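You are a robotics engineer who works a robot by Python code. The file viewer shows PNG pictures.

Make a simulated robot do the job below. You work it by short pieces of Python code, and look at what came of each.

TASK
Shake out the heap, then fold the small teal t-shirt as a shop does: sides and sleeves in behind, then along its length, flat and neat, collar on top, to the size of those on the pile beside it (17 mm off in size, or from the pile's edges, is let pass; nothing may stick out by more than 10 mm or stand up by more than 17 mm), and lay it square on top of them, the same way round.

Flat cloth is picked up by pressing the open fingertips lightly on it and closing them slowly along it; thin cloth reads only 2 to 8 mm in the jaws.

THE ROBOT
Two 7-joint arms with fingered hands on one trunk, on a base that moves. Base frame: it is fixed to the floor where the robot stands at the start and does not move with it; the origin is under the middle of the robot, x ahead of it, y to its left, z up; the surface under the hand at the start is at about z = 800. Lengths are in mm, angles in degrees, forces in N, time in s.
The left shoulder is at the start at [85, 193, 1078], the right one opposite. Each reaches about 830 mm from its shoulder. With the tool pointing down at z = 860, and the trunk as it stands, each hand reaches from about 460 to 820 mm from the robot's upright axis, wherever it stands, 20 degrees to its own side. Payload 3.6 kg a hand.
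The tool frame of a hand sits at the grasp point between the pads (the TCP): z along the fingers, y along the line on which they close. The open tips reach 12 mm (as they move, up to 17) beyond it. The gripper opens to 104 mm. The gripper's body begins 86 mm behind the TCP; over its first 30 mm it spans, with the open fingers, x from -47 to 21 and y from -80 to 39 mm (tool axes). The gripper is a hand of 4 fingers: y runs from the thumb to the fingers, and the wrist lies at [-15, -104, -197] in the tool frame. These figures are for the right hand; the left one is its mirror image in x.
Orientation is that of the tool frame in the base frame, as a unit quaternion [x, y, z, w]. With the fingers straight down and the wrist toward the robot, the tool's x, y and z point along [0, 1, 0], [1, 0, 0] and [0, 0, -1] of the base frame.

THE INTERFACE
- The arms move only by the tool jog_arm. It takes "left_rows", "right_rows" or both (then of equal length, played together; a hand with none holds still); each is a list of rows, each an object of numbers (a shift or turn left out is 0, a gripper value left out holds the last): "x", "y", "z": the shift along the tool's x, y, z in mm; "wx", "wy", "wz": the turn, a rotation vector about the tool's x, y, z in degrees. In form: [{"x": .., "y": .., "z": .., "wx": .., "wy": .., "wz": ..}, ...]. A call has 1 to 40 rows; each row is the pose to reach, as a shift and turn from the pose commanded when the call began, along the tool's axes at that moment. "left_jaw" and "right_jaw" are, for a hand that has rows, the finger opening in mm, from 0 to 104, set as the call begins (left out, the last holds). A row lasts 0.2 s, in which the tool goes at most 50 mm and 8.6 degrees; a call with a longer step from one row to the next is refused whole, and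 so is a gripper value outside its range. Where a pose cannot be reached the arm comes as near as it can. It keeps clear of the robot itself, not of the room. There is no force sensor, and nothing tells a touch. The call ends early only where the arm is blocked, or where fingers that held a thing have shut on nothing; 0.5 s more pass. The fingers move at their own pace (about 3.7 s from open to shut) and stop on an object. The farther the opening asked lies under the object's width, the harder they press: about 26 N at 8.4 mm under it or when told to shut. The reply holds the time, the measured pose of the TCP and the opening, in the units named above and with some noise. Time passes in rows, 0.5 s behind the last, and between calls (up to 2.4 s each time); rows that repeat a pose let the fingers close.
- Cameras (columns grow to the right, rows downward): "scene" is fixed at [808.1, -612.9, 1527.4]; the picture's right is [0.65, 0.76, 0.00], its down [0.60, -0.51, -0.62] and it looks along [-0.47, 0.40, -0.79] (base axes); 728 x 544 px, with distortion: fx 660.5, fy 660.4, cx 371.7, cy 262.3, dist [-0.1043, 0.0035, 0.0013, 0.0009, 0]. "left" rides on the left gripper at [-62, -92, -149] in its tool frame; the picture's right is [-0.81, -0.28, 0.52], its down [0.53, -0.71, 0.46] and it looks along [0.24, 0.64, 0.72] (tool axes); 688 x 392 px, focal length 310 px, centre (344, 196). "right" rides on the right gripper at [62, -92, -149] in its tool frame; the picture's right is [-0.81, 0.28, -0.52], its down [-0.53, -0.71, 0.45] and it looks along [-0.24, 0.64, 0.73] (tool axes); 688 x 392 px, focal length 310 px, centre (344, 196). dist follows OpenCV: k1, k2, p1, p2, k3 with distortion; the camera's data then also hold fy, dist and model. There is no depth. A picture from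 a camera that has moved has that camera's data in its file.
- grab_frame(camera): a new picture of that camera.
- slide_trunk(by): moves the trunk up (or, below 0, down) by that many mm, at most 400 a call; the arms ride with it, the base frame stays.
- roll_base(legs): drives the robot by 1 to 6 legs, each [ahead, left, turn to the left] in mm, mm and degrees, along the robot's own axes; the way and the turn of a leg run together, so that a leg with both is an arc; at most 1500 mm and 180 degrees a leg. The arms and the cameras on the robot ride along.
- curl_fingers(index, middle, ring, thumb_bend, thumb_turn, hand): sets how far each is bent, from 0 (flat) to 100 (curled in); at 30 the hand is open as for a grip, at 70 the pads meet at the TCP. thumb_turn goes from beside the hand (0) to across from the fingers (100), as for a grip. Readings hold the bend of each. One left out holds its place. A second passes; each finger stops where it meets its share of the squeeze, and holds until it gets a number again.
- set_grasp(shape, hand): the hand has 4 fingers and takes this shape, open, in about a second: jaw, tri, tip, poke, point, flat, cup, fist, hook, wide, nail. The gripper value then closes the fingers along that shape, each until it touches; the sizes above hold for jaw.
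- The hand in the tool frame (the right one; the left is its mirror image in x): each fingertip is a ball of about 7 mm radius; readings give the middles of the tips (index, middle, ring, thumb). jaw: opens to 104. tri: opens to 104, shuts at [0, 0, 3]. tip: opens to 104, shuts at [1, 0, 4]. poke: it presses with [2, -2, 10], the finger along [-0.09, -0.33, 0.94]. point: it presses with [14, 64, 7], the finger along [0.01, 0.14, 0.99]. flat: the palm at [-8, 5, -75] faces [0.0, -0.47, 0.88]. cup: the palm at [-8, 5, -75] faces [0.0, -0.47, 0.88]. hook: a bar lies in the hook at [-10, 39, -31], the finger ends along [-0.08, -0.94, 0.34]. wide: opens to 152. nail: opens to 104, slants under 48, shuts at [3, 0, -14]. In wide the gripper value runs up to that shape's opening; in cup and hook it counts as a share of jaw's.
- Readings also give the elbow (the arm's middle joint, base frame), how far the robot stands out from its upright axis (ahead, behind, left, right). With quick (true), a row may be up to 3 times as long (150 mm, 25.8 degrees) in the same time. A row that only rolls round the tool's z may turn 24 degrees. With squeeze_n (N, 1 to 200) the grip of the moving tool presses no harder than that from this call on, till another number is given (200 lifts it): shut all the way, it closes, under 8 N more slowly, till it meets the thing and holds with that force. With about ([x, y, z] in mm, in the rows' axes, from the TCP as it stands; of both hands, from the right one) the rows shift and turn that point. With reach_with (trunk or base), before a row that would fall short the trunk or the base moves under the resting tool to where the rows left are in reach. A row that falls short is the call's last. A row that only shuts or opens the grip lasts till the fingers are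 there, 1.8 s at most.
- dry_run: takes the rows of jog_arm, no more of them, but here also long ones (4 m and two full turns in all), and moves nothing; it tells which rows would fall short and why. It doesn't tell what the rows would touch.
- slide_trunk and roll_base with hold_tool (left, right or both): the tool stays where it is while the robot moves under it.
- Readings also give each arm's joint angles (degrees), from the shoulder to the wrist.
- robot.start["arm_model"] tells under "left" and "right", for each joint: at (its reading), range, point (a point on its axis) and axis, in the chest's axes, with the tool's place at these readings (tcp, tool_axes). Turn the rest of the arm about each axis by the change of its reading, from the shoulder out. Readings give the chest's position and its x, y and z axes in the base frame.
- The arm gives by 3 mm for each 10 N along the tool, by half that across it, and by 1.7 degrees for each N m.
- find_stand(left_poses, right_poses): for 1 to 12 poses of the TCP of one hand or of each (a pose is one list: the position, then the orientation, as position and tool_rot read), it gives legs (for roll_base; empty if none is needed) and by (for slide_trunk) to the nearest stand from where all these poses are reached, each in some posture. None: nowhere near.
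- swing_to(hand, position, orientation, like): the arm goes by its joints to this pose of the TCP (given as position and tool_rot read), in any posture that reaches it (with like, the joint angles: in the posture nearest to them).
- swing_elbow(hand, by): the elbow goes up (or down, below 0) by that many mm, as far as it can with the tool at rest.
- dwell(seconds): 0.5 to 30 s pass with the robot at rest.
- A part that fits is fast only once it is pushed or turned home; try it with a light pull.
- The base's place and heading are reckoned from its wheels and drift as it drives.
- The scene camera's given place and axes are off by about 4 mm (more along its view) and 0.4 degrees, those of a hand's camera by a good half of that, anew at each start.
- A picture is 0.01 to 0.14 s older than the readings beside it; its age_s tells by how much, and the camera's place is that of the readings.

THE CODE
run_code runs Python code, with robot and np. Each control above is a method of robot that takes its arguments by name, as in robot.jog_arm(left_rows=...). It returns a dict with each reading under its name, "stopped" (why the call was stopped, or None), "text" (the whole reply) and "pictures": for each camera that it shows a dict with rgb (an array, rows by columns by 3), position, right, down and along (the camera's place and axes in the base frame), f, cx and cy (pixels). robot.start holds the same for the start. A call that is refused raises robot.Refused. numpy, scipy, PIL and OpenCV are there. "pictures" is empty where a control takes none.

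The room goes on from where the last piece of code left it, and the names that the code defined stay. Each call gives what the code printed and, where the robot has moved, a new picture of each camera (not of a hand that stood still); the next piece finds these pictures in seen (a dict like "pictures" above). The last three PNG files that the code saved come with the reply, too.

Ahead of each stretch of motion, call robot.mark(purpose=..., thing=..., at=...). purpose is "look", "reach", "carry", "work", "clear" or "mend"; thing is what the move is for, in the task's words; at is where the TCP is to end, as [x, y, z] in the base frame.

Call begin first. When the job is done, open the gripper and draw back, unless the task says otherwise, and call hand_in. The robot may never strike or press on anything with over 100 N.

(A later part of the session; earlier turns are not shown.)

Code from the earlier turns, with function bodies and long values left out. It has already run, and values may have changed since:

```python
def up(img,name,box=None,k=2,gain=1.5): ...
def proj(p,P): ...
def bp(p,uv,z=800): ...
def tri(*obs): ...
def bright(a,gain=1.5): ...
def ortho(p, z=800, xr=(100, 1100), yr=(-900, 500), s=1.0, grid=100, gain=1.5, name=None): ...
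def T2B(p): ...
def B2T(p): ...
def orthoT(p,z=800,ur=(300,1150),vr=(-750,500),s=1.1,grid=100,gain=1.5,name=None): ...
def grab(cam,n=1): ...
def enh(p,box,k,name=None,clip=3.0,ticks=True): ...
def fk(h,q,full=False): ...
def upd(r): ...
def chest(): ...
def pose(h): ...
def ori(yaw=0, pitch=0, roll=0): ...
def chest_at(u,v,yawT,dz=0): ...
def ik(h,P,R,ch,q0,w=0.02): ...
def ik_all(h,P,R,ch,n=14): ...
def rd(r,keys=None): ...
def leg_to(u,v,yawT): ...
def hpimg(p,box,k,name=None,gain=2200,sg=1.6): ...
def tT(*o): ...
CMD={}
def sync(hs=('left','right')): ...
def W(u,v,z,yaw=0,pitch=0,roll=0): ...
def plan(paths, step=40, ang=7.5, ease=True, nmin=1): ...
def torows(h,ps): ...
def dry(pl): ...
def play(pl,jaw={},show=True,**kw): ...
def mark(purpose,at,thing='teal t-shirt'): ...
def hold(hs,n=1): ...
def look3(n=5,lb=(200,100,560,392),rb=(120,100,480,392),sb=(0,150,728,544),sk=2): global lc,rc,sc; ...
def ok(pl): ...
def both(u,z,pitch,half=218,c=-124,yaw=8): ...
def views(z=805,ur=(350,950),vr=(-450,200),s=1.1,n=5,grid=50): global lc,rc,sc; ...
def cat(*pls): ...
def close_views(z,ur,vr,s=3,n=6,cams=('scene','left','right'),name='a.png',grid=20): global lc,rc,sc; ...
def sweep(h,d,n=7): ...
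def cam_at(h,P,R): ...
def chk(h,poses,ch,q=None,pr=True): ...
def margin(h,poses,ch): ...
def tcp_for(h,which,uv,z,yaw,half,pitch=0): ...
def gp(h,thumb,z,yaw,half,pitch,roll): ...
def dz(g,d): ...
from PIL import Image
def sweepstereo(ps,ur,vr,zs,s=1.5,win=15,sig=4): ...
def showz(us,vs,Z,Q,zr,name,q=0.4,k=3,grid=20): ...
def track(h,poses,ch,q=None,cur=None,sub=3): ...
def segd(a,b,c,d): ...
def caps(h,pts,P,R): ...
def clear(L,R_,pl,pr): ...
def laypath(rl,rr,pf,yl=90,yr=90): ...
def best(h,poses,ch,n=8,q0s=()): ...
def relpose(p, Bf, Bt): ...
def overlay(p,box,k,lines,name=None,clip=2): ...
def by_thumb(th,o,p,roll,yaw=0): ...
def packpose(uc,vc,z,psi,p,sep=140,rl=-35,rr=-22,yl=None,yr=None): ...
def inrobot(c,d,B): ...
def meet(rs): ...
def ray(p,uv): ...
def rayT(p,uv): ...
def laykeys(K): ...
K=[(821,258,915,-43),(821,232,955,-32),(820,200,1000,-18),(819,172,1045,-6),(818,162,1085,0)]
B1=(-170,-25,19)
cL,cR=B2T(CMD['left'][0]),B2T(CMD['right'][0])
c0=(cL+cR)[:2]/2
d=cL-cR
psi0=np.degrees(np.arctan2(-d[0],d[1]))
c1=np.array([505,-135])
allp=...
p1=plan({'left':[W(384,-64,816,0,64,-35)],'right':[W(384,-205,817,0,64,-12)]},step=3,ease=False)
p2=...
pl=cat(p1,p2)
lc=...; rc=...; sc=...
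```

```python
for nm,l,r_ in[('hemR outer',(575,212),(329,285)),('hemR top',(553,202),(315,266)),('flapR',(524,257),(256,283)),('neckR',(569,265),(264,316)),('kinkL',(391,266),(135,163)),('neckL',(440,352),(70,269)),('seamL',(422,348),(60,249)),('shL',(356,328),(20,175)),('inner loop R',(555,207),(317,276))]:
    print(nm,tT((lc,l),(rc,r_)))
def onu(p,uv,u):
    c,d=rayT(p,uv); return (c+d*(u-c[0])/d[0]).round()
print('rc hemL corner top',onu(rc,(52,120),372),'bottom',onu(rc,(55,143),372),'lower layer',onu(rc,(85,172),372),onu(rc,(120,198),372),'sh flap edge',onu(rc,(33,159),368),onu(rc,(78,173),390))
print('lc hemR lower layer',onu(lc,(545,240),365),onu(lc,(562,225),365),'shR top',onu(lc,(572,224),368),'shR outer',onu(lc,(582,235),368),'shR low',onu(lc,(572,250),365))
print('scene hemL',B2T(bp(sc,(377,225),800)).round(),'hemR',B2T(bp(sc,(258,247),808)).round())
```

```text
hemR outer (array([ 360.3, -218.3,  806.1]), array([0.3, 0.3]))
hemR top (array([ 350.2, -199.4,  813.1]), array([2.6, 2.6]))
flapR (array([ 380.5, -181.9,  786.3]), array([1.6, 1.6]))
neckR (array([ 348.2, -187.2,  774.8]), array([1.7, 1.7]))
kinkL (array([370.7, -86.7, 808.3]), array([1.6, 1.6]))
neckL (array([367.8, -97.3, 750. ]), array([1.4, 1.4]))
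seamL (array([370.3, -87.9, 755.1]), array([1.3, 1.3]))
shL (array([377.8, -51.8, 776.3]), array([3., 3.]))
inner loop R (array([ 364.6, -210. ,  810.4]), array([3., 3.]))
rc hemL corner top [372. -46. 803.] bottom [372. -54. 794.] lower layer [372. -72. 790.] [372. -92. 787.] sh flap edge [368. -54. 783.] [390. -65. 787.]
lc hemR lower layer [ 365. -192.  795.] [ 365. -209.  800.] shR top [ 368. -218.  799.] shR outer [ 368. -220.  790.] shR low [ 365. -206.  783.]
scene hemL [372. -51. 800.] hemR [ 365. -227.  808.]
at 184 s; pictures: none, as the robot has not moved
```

```python
pl=plan({'left':[by_thumb((345,-66,784),40,67,-28),by_thumb((361,-70,779),40,66,-30),by_thumb((376,-70,780),40,66,-30),by_thumb((388,-70,784),40,66,-30)],
         'right':[by_thumb((342,-202,793),40,68,-6),by_thumb((352,-202,784),40,68,-6),by_thumb((368,-203,782),40,68,-6),by_thumb((381,-204,784),40,68,-6)]},step=9)
if ok(pl):
    mark('mend',pl['right'][-1][0])
    r=play(pl)
    lc=grab('left',6); rc=grab('right',6)
    enh(lc,(280,100,688,380),3,'b.png',clip=2.5); enh(rc,(0,0,400,360),3,'c.png',clip=2.5)
```

```text
dry 9 rows: every row is in reach
t 186.5 stopped None
left T [396.9 -68.7 809.5] ypr [  0.1  65.8 -30. ] open 40.2 q [ 43.  -9. -38.  83. -22.  10.  33.] elb [-66. 145. 782.]
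right T [ 389.  -203.7  809.7] ypr [ 0.  67.9 -6.2] open 40.6 q [ 57.  69. -80. 119. -66. -95. 119.] elb [ 113. -427.  956.]
base T [-176.4  -22.4] 18.8 chest [-1.100e+02 -1.000e+00  1.091e+03] [0.8294, -0.0559, -0.5558]
NOTE ["left joints allow a turn about the tool's z of: [210.0, -20.0]", "right joints allow a turn about the tool's z of: [220.0, -100.0]"]
at 187 s; pictures: scene, right, left, b.png, c.png
```

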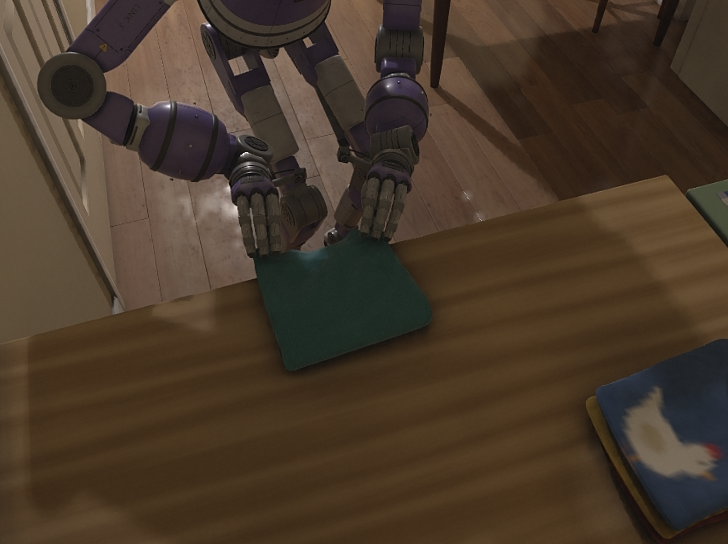

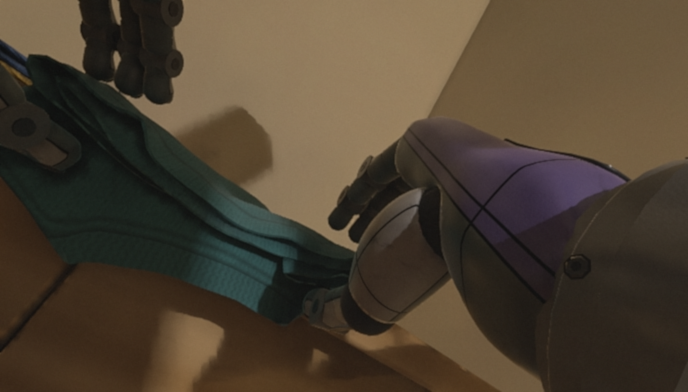

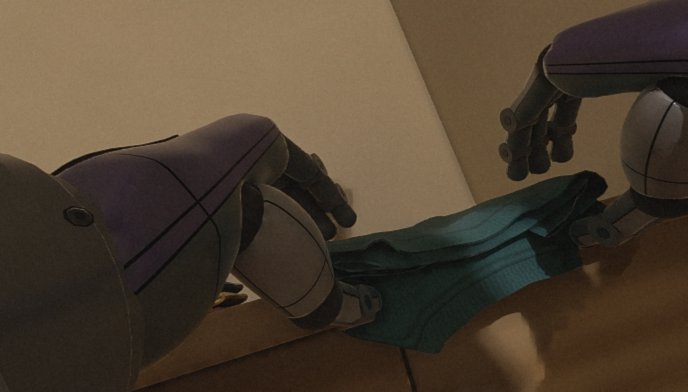

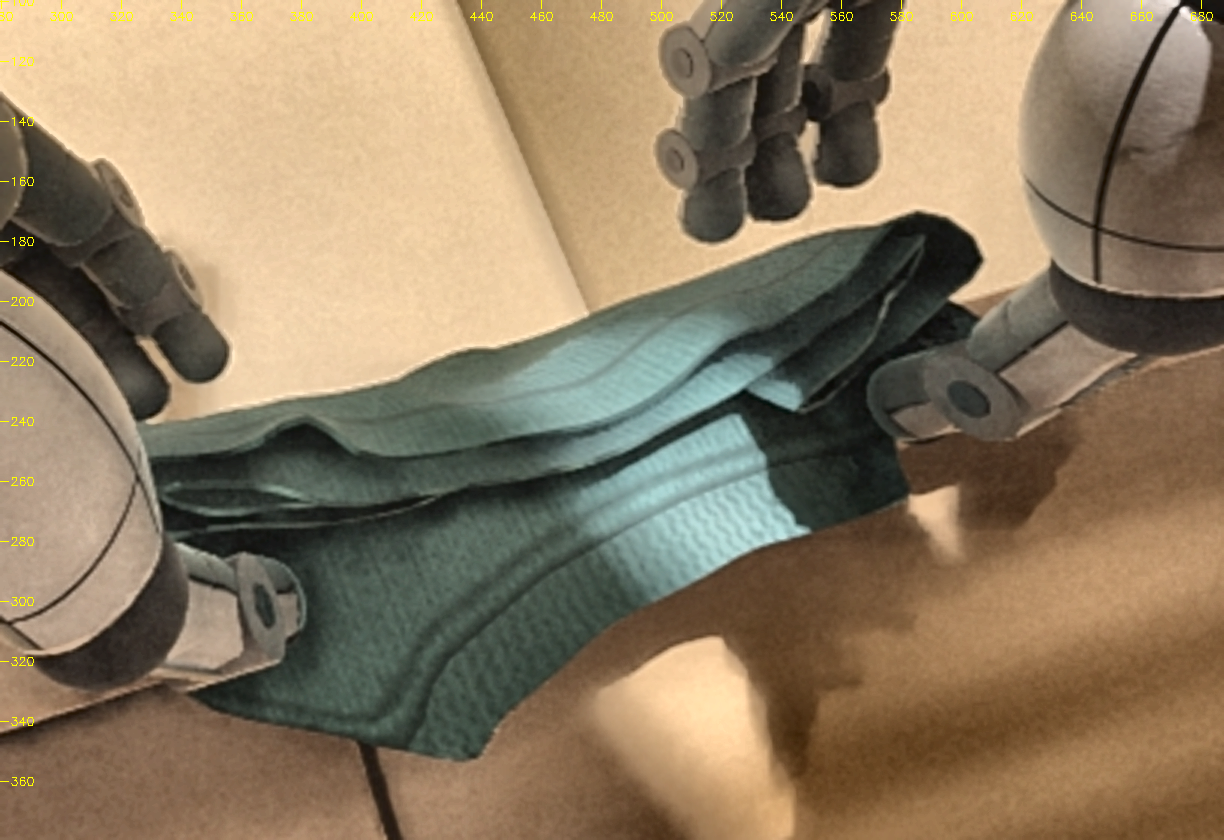

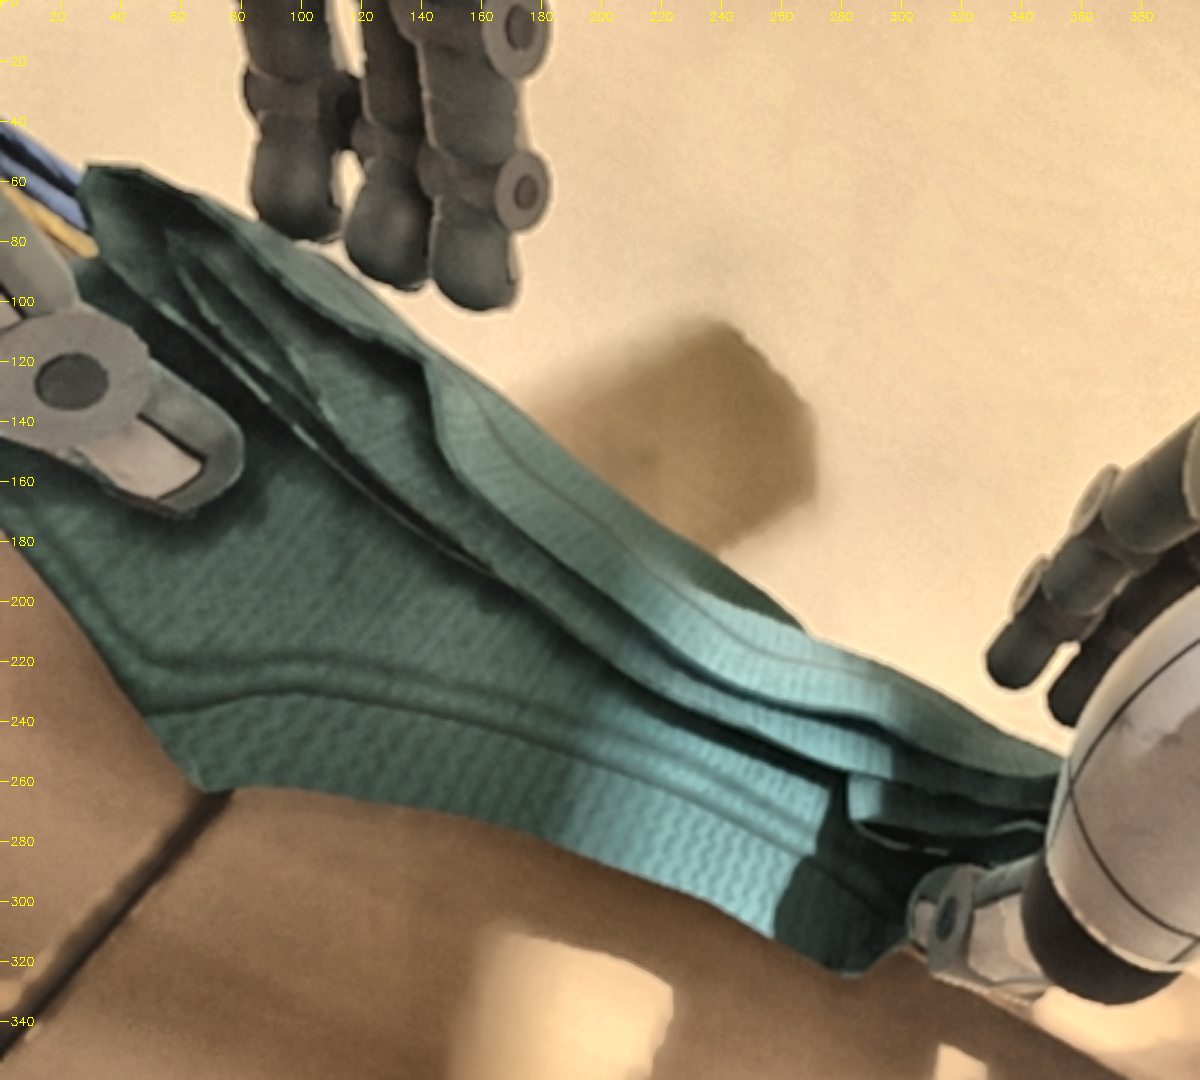

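```python
rows={'left':[],'right':[]}
for i in range(9):
    o=max(0,40-5.6*(i+1)); k=1-o/40
    rows['left'].append(by_thumb((388+9*k**.7,-70,784+30*k**.8),o,66,-30))
    rows['right'].append(by_thumb((381+9*k**.7,-204,784+30*k**.8),o,68,-6))
if ok(rows):
    r=play(rows,jaw={'left':0,'right':0})
    allp=[packpose(u,-136,z,0,p,sep=136,rl=-30,rr=rr) for u,z,p,rr in[(412,875,52,-6),(448,935,38,-5),(505,980,24,-4)]]
    pl=plan({'left':[a for a,b in allp],'right':[b for a,b in allp]},step=24,ang=6.5)
    if ok(pl): r=play(pl)
    sc=grab('scene',4); lc=grab('left',6); rc=grab('right',6)
    Image.fromarray(np.vstack([enh(lc,(0,0,688,392),2,clip=2),enh(rc,(0,0,688,392),2,clip=2)])).save('b.png')
```

```text
dry 9 rows: every row is in reach
t 188.8 stopped None
left T [398.2 -68.7 821.1] ypr [  0.1  65.8 -30. ] open 0.0 q [ 45.  -7. -41.  85.  -4.   8.  18.] elb [-59. 157. 782.]
right T [ 390.2 -203.4  821.7] ypr [ 0.2 67.9 -6.2] open 0.0 q [ 58.  71. -79. 121. -65. -94. 118.] elb [ 113. -431.  962.]
base T [-176.3  -22.5] 18.8 chest [-1.10e+02 -1.00e+00  1.09e+03] [0.8293, -0.0559, -0.556]
NOTE ["left joints allow a turn about the tool's z of: [180.0, -20.0]", "right joints allow a turn about the tool's z of: [220.0, -100.0]"]
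dry 10 rows: every row is in reach
t 191.2 stopped None
left T [504.7 -67.5 979.5] ypr [ -0.   24.1 -29.7] open 0.0 q [101.  -7. -55.  73.  30. -52.  53.] elb [139. 219. 978.]
right T [ 505.2 -203.6  980.4] ypr [ 0.2 23.8 -4.1] open 0.0 q [ 96.  75. -50. 117.  36. -74.  58.] elb [ 157. -426. 1048.]
base T [-176.4  -22.4] 18.8 chest [-1.100e+02 -1.000e+00  1.091e+03] [0.8297, -0.0559, -0.5555]
NOTE ["left joints allow a turn about the tool's z of: [30.0, -60.0]", "right joints allow a turn about the tool's z of: [120.0, -210.0]"]
at 192 s; pictures: scene, right, left, b.png
```

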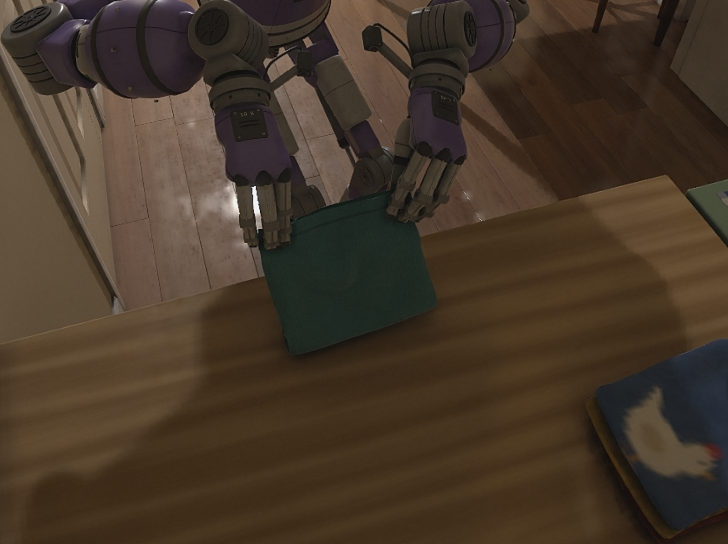

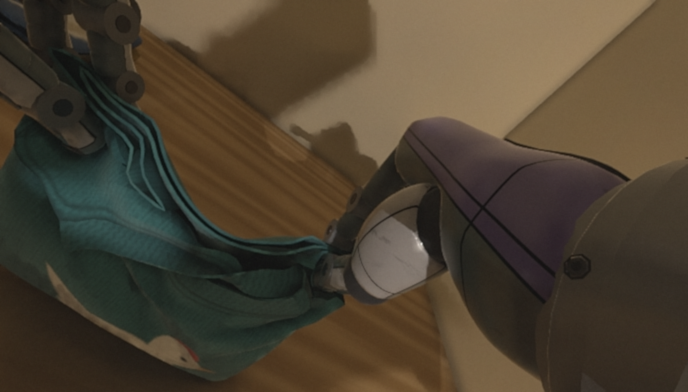

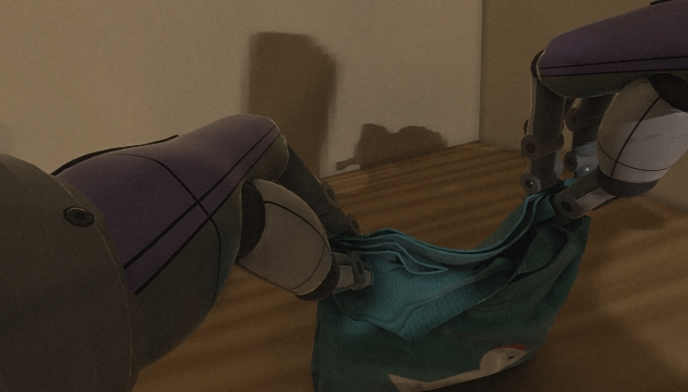

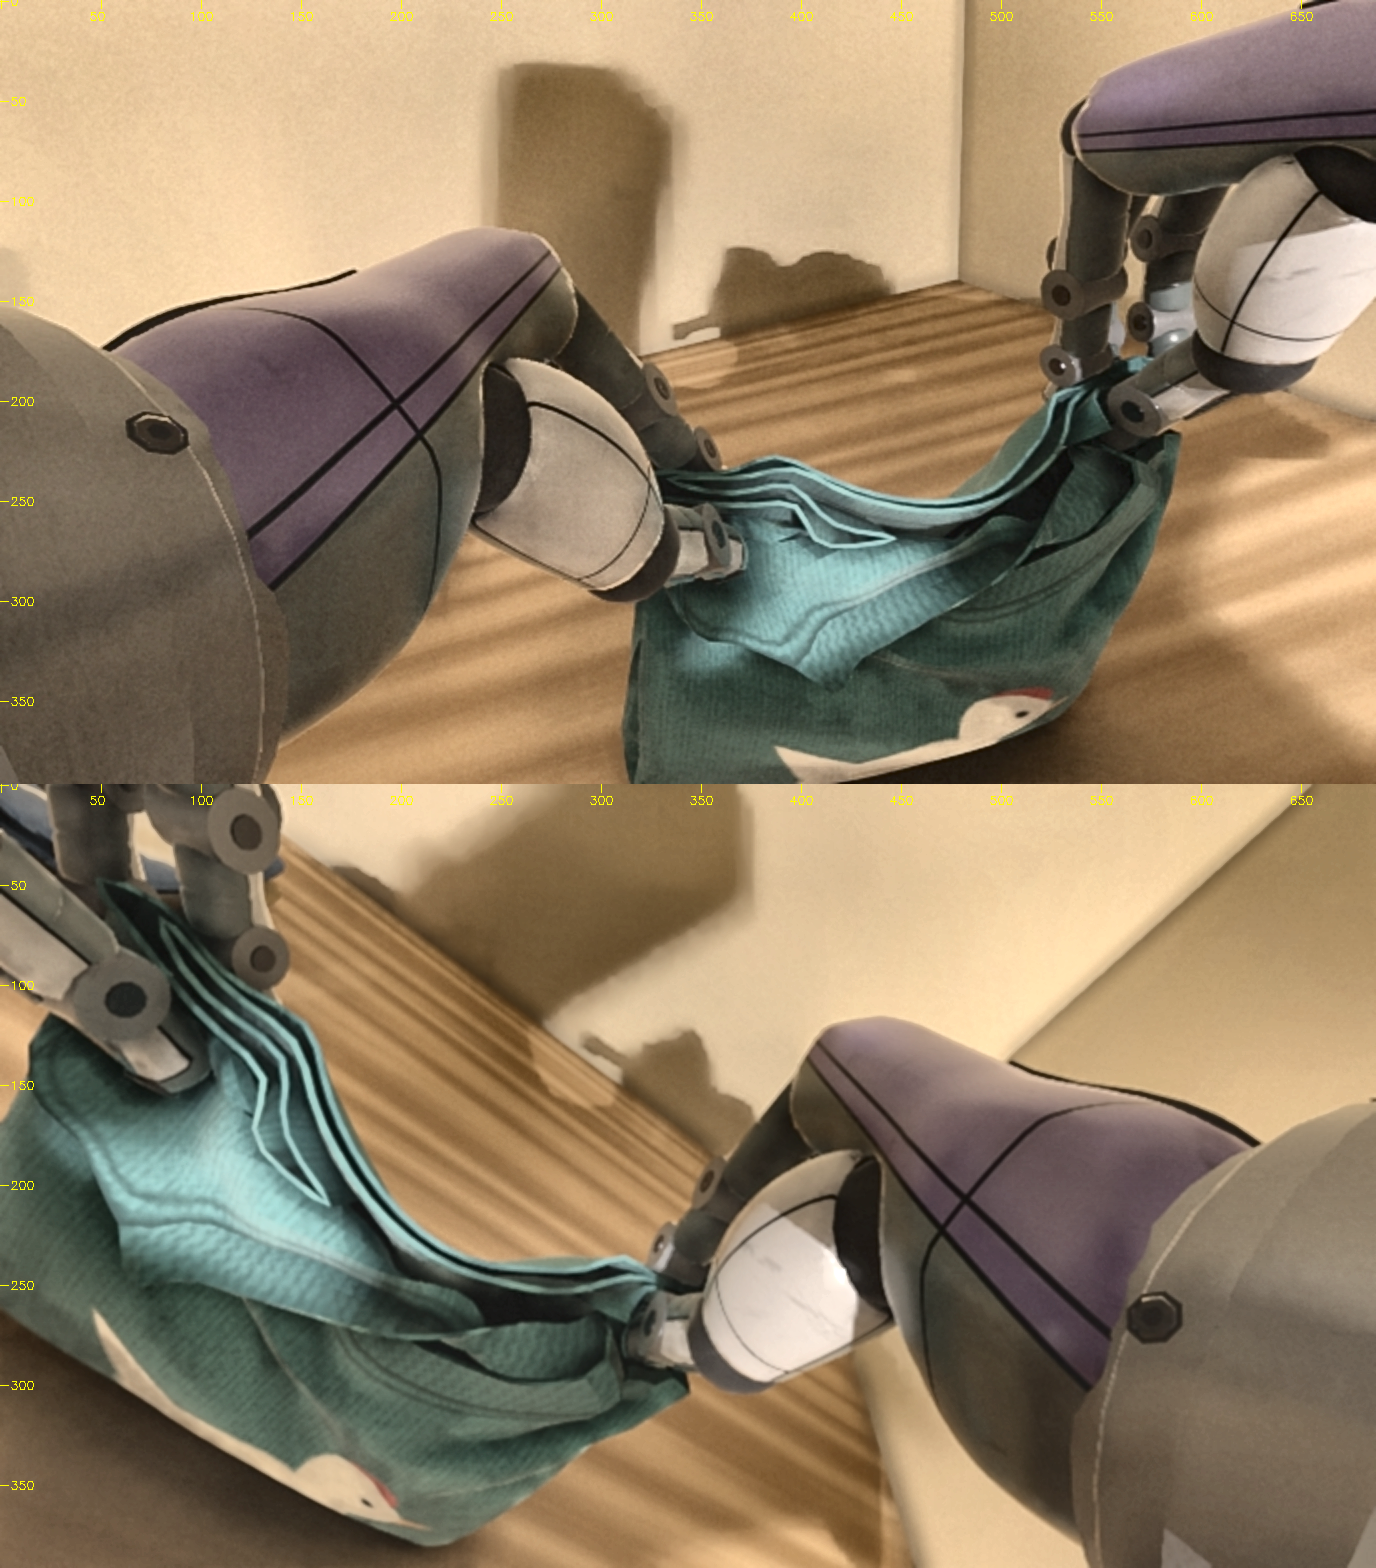

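```python
allp=[packpose(u,-136,z,0,p,sep=136,rl=-30,rr=rr) for u,z,p,rr in[(450,935,40,-5),(415,882,58,-6),(401,846,72,-6)]]
pl=plan({'left':[a for a,b in allp],'right':[b for a,b in allp]},step=26,ang=7)
if ok(pl):
    r=play(pl)
    th={h:B2T(CMD[h][0]+CMD[h][1].apply([0,-7.3,2.7])) for h in CMD}; print(th)
    rows={h:[by_thumb(th[h],min(20,5.6*(i+1)),72,rl) for i in range(5)] for h,rl in(('left',-30),('right',-6))}
    r=play(rows,jaw={'left':20,'right':20})
    lc=grab('left',6); rc=grab('right',6)
    enh(lc,(280,100,688,380),3,'b.png',clip=2.5); enh(rc,(0,0,400,360),3,'c.png',clip=2.5)
```

```text
dry 9 rows: every row is in reach
t 194.0 stopped None
left T [401.1 -68.1 844.9] ypr [  0.9  71.8 -30.9] open 0.0 q [ 39. -18. -27.  84. -59.  21.  59.] elb [-71.  98. 791.]
right T [ 400.7 -204.   845.5] ypr [ 0.8 71.9 -6.9] open 0.0 q [ 58.  71. -77. 121. -66. -94. 117.] elb [ 114. -431.  966.]
base T [-176.4  -22.4] 18.8 chest [-1.10e+02 -1.00e+00  1.09e+03] [0.8294, -0.0559, -0.5559]
NOTE ["left joints allow a turn about the tool's z of: [280.0, -10.0]", "right joints allow a turn about the tool's z of: [200.0, -100.0]"]
{'left': array([400.96800152, -69.35      , 838.3347227 ]), 'right': array([ 401.29796157, -204.28222685,  838.22751218])}
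t 195.2 stopped None
left T [404.5 -68.  855.4] ypr [ -0.5  71.9 -29.4] open 20.8 q [ 42. -15. -32.  85. -50.  16.  55.] elb [-62. 118. 788.]
right T [ 404.  -204.   855.6] ypr [ 0.9 71.8 -6.9] open 21.8 q [ 59.  72. -76. 123. -65. -93. 116.] elb [ 115. -433.  972.]
base T [-176.3  -22.5] 18.8 chest [-1.10e+02 -1.00e+00  1.09e+03] [0.8293, -0.0559, -0.556]
NOTE ["left joints allow a turn about the tool's z of: [280.0, -10.0]", "right joints allow a turn about the tool's z of: [200.0, -100.0]"]
at 195 s; pictures: scene, right, left, b.png, c.png
```

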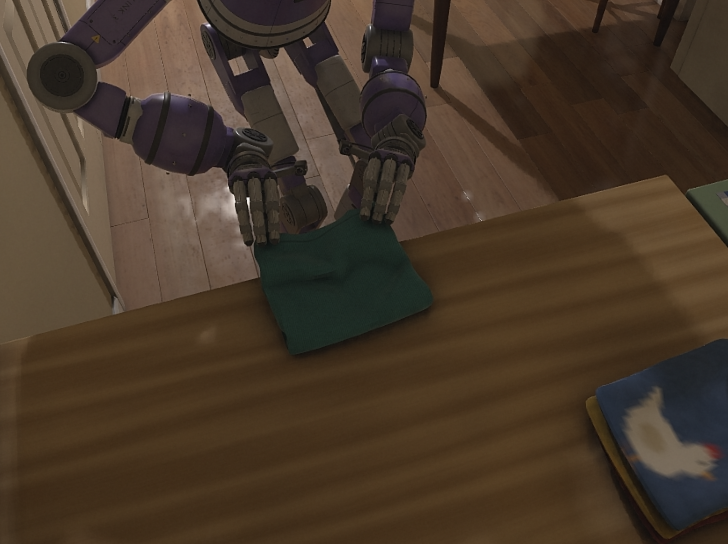

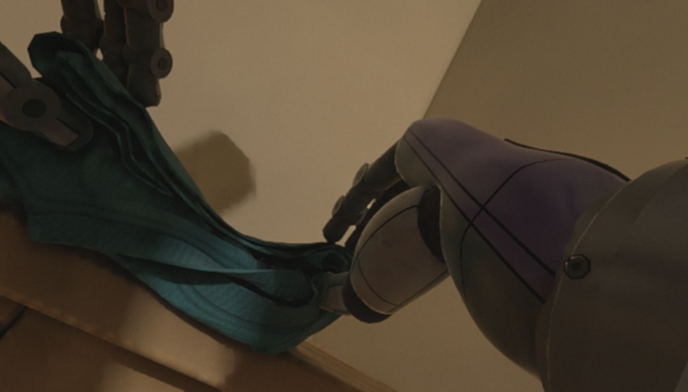

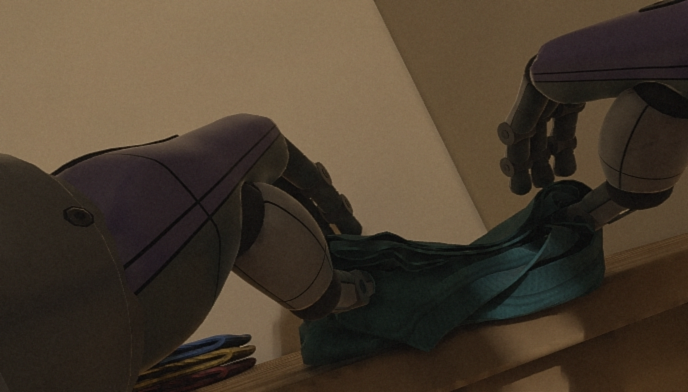

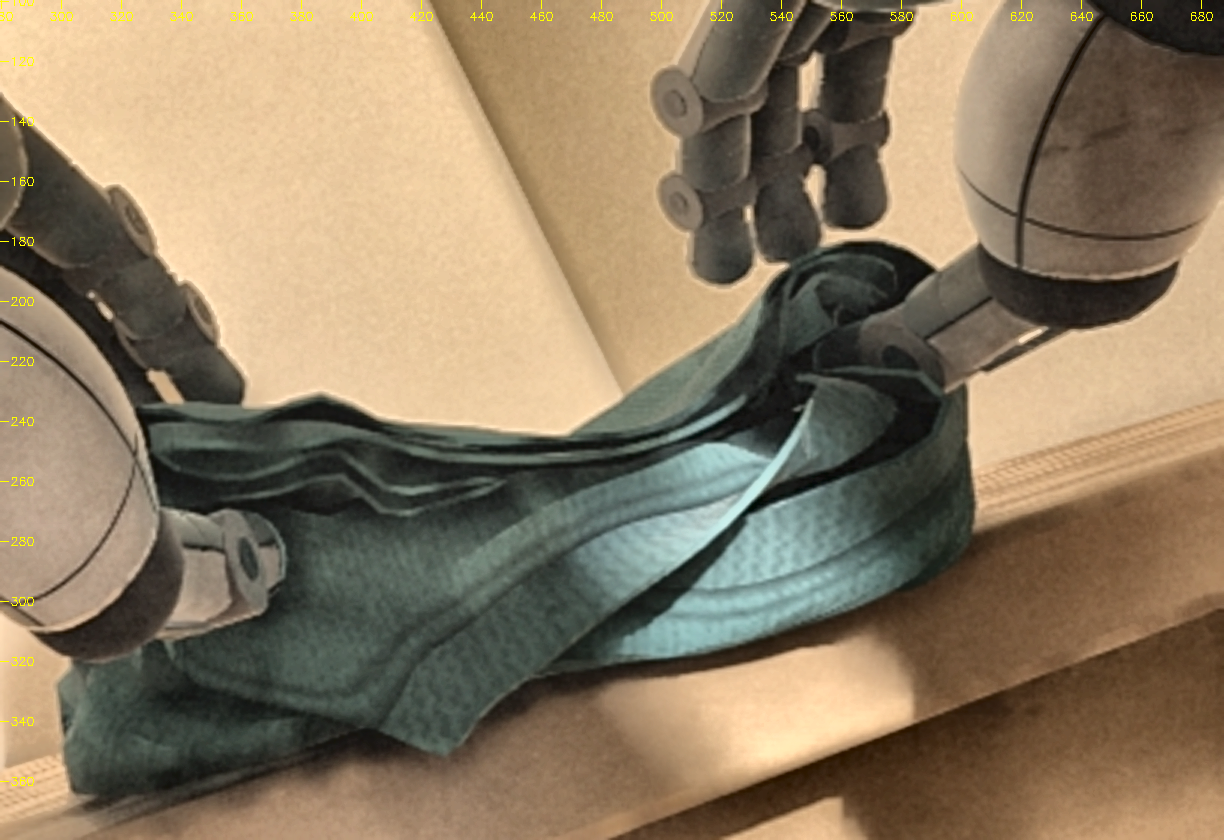

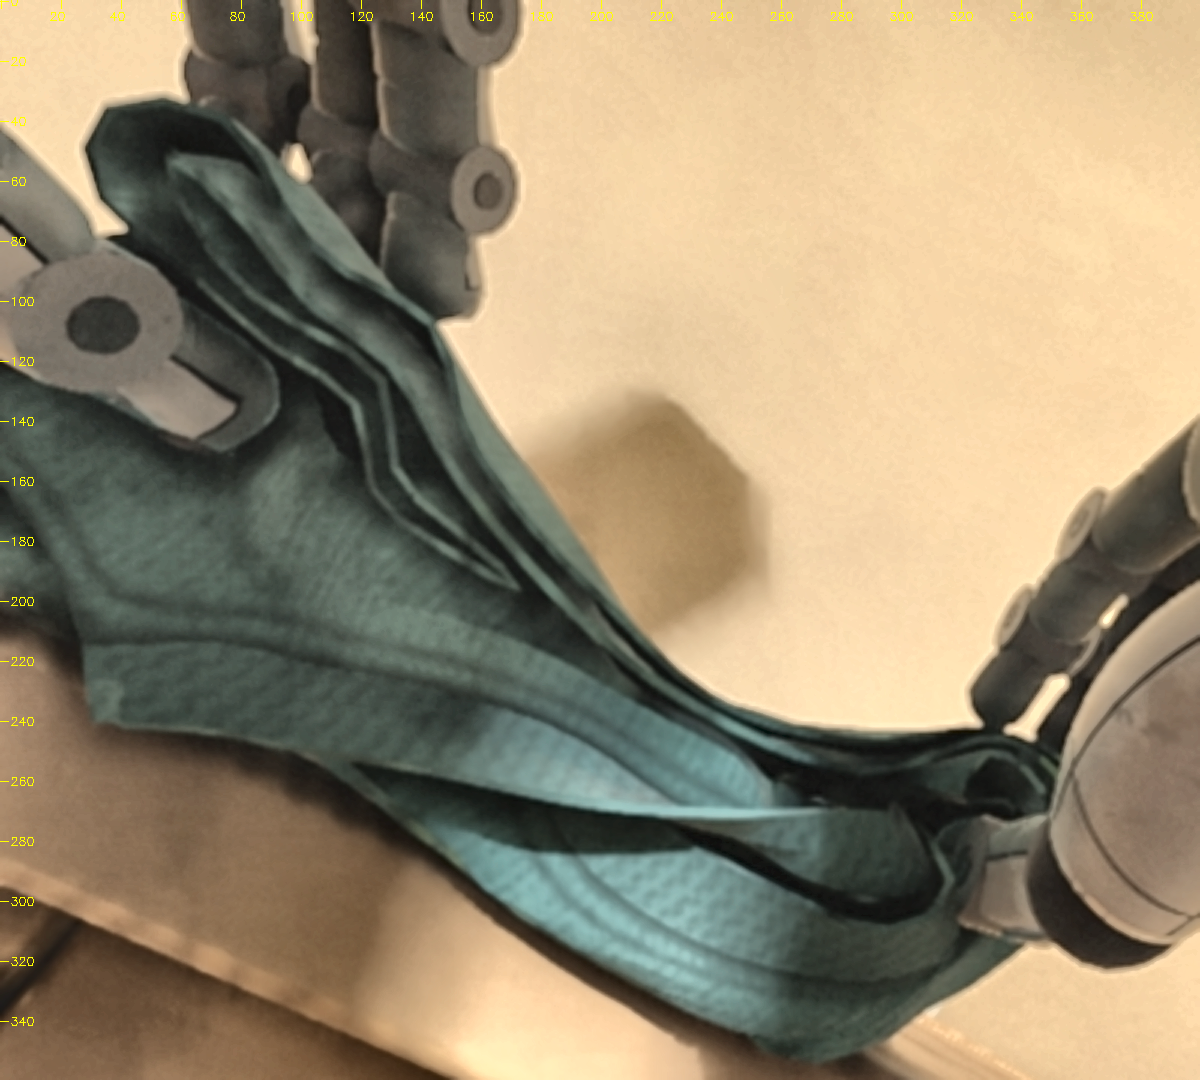

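```python
pl=plan({'left':[by_thumb((393,-69,852),20,70,-31),by_thumb((391,-69,872),20,68,-32)],'right':[by_thumb((393,-204,852),20,70,-6),by_thumb((391,-204,872),20,68,-6)]},step=9)
if ok(pl):
    r=play(pl)
    sc=grab('scene',4); lc=grab('left',6); rc=grab('right',6)
    enh(lc,(280,100,688,392),3,'b.png',clip=2.5); enh(rc,(0,0,400,392),3,'c.png',clip=2.5); enh(sc,(220,170,460,380),4,'a.png',clip=2.0)
```

```text
dry 6 rows: every row is in reach
t 197.0 stopped None
left T [395.6 -67.5 889. ] ypr [ -0.   68.2 -31.8] open 20.8 q [ 49.  -5. -44.  94. -43.  -2.  62.] elb [-44. 175. 786.]
right T [ 394.8 -203.6  888.8] ypr [ 0.2 67.9 -6.2] open 21.8 q [ 60.  78. -74. 132. -58. -92. 112.] elb [ 108. -446. 1000.]
base T [-176.3  -22.5] 18.8 chest [-1.10e+02 -1.00e+00  1.09e+03] [0.8291, -0.0559, -0.5564]
NOTE ["left joints allow a turn about the tool's z of: [270.0, -30.0]", "right joints allow a turn about the tool's z of: [170.0, -150.0]"]
at 197 s; pictures: scene, right, left, b.png, c.png, a.png
```

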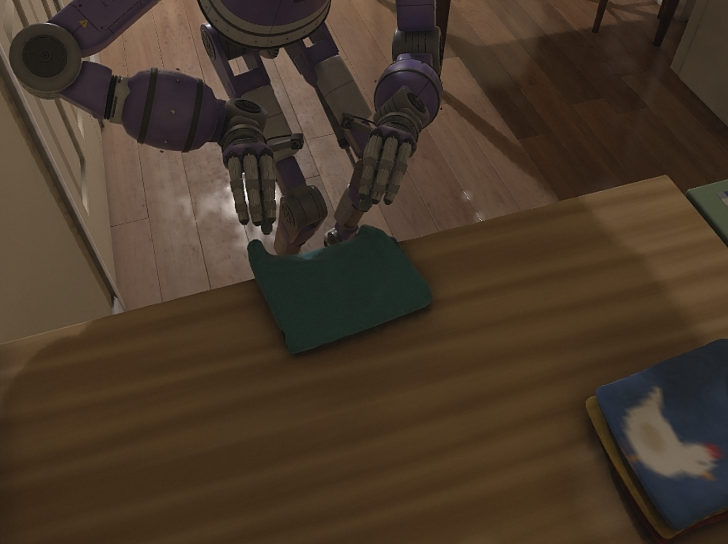

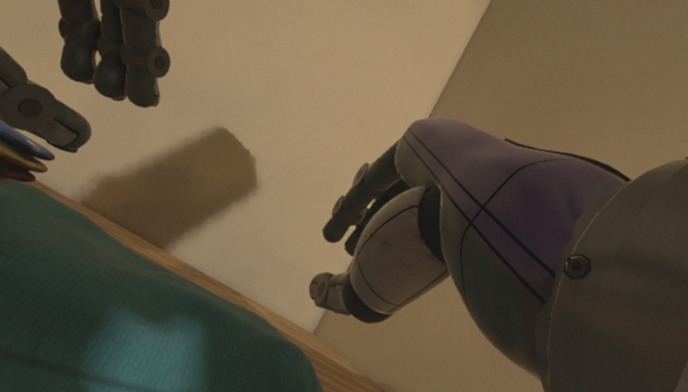

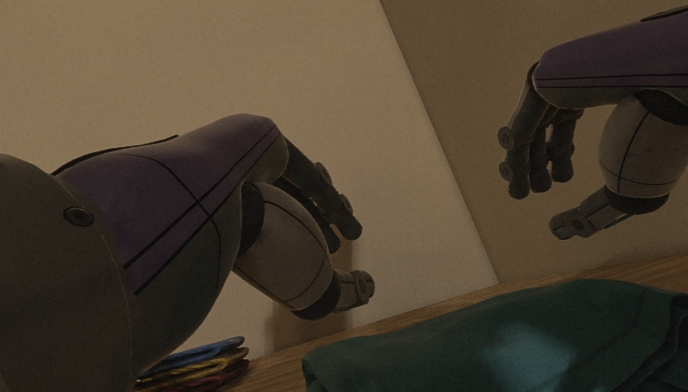

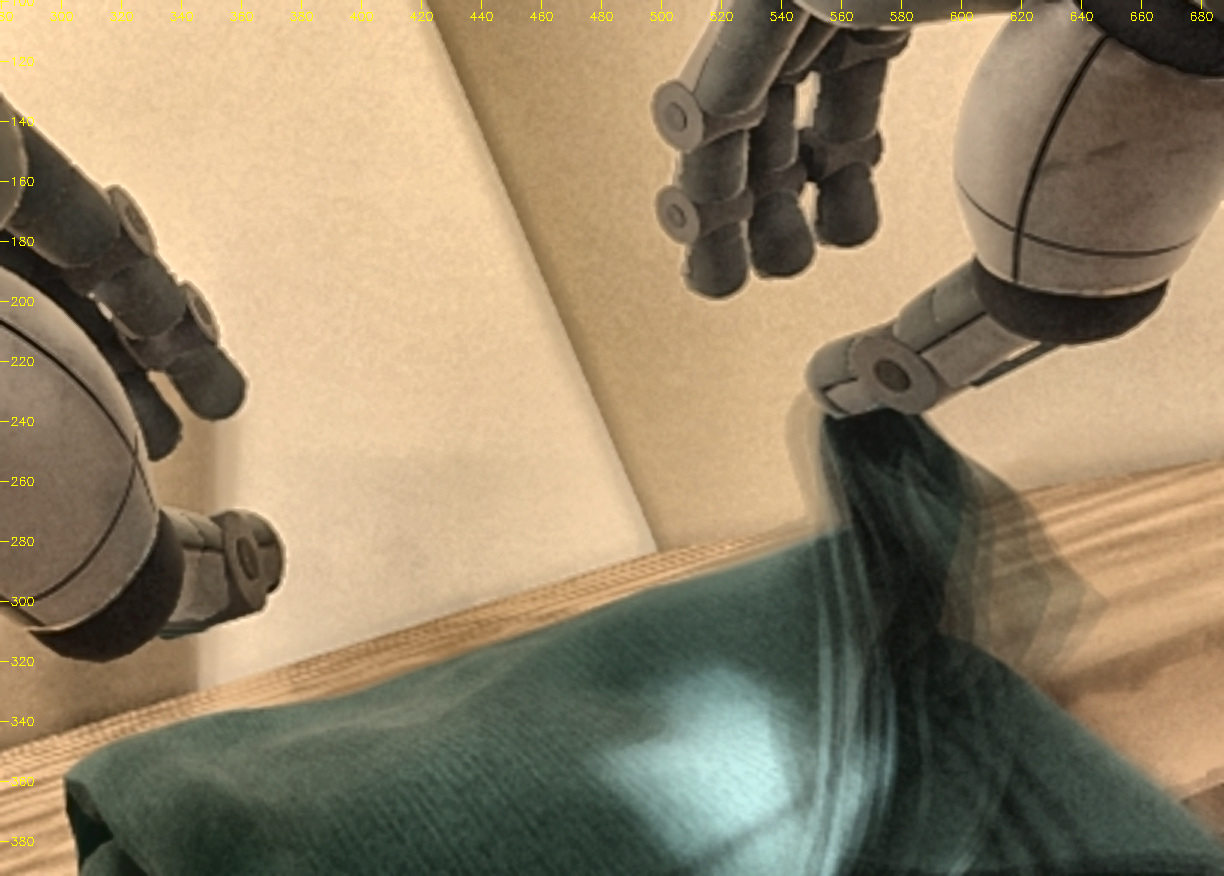

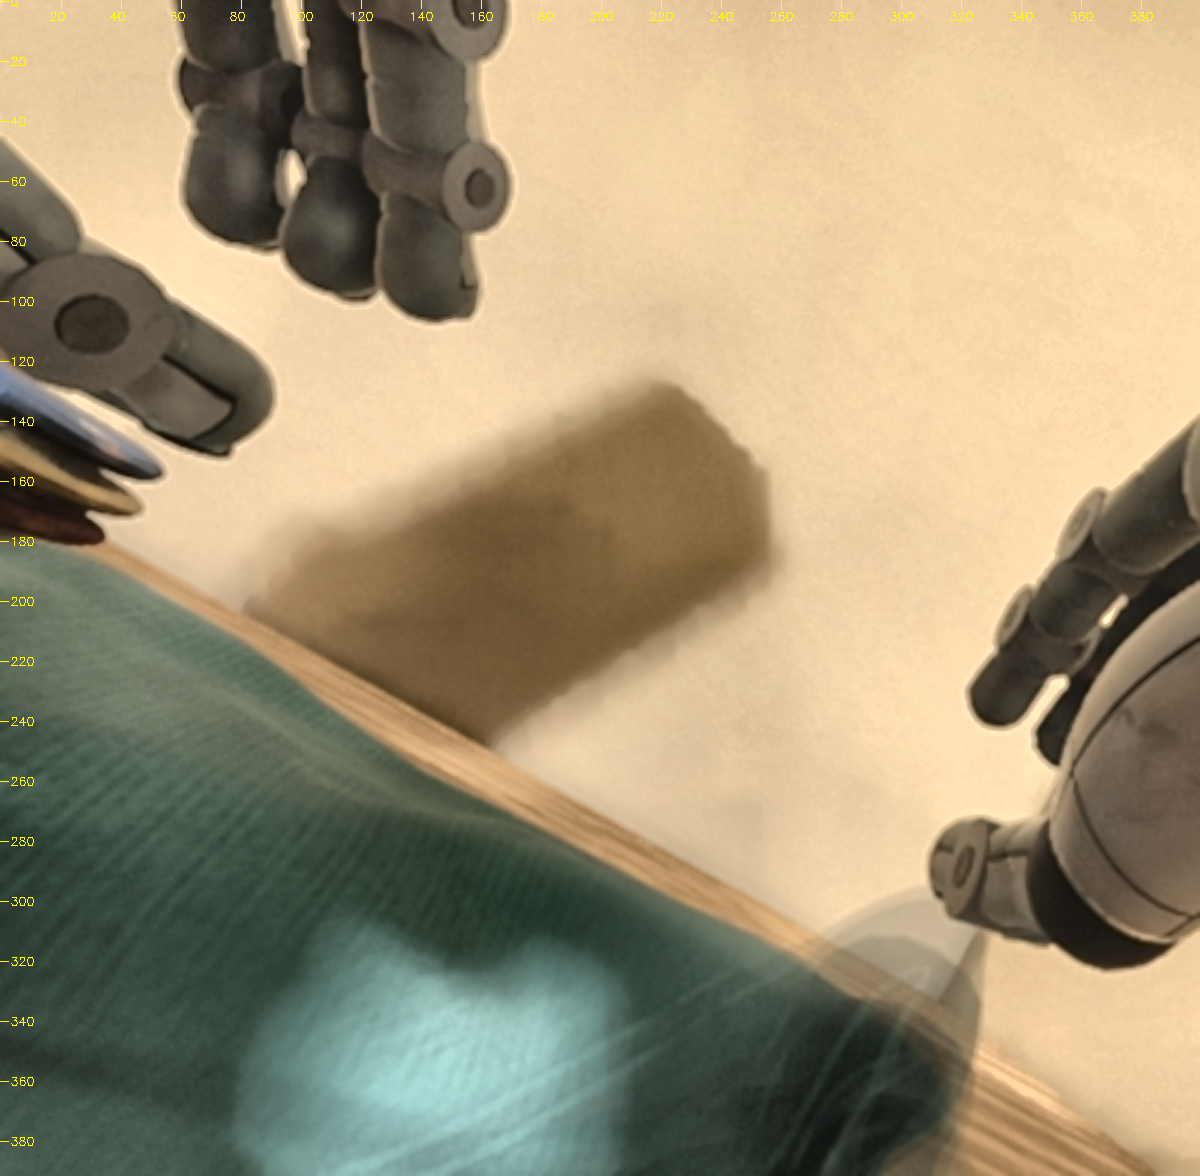

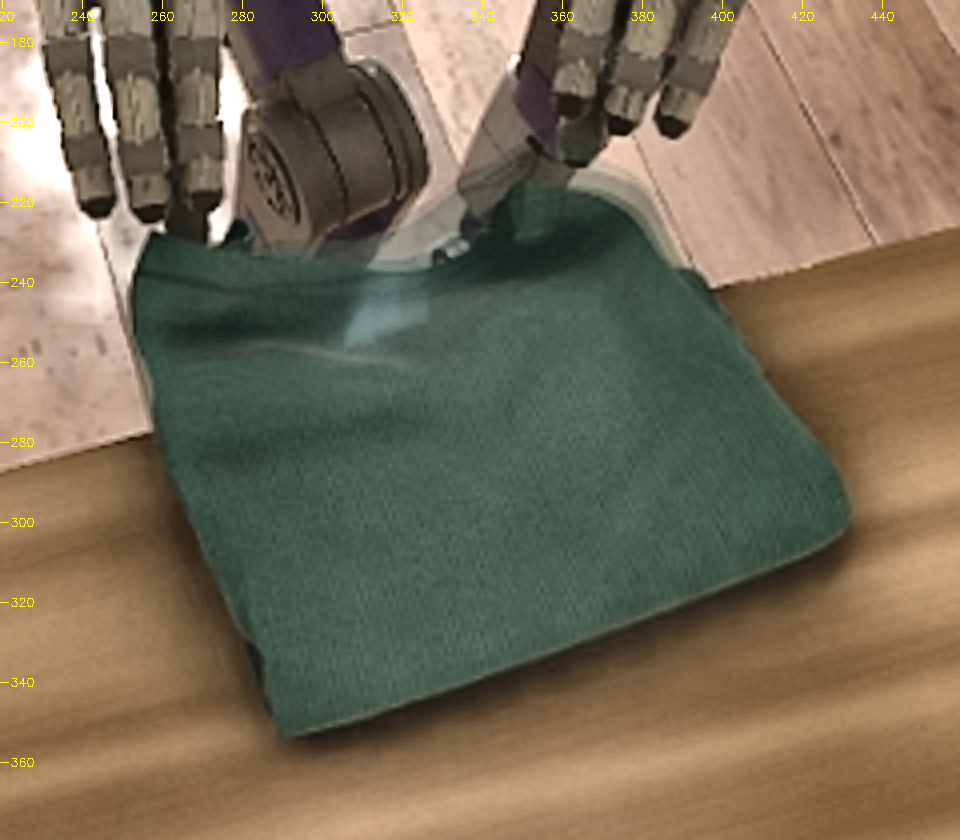

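```python
sc=grab('scene',4); lc=grab('left',4); rc=grab('right',4)
orthoT(sc,z=815,ur=(310,610),vr=(-280,0),s=3,grid=20,gain=2.6,name='a.png')
Image.fromarray(np.vstack([enh(lc,(0,0,688,392),2,clip=2),enh(rc,(0,0,688,392),2,clip=2)])).save('b.png')
```

```text
at 200 s; pictures: a.png, b.png
```

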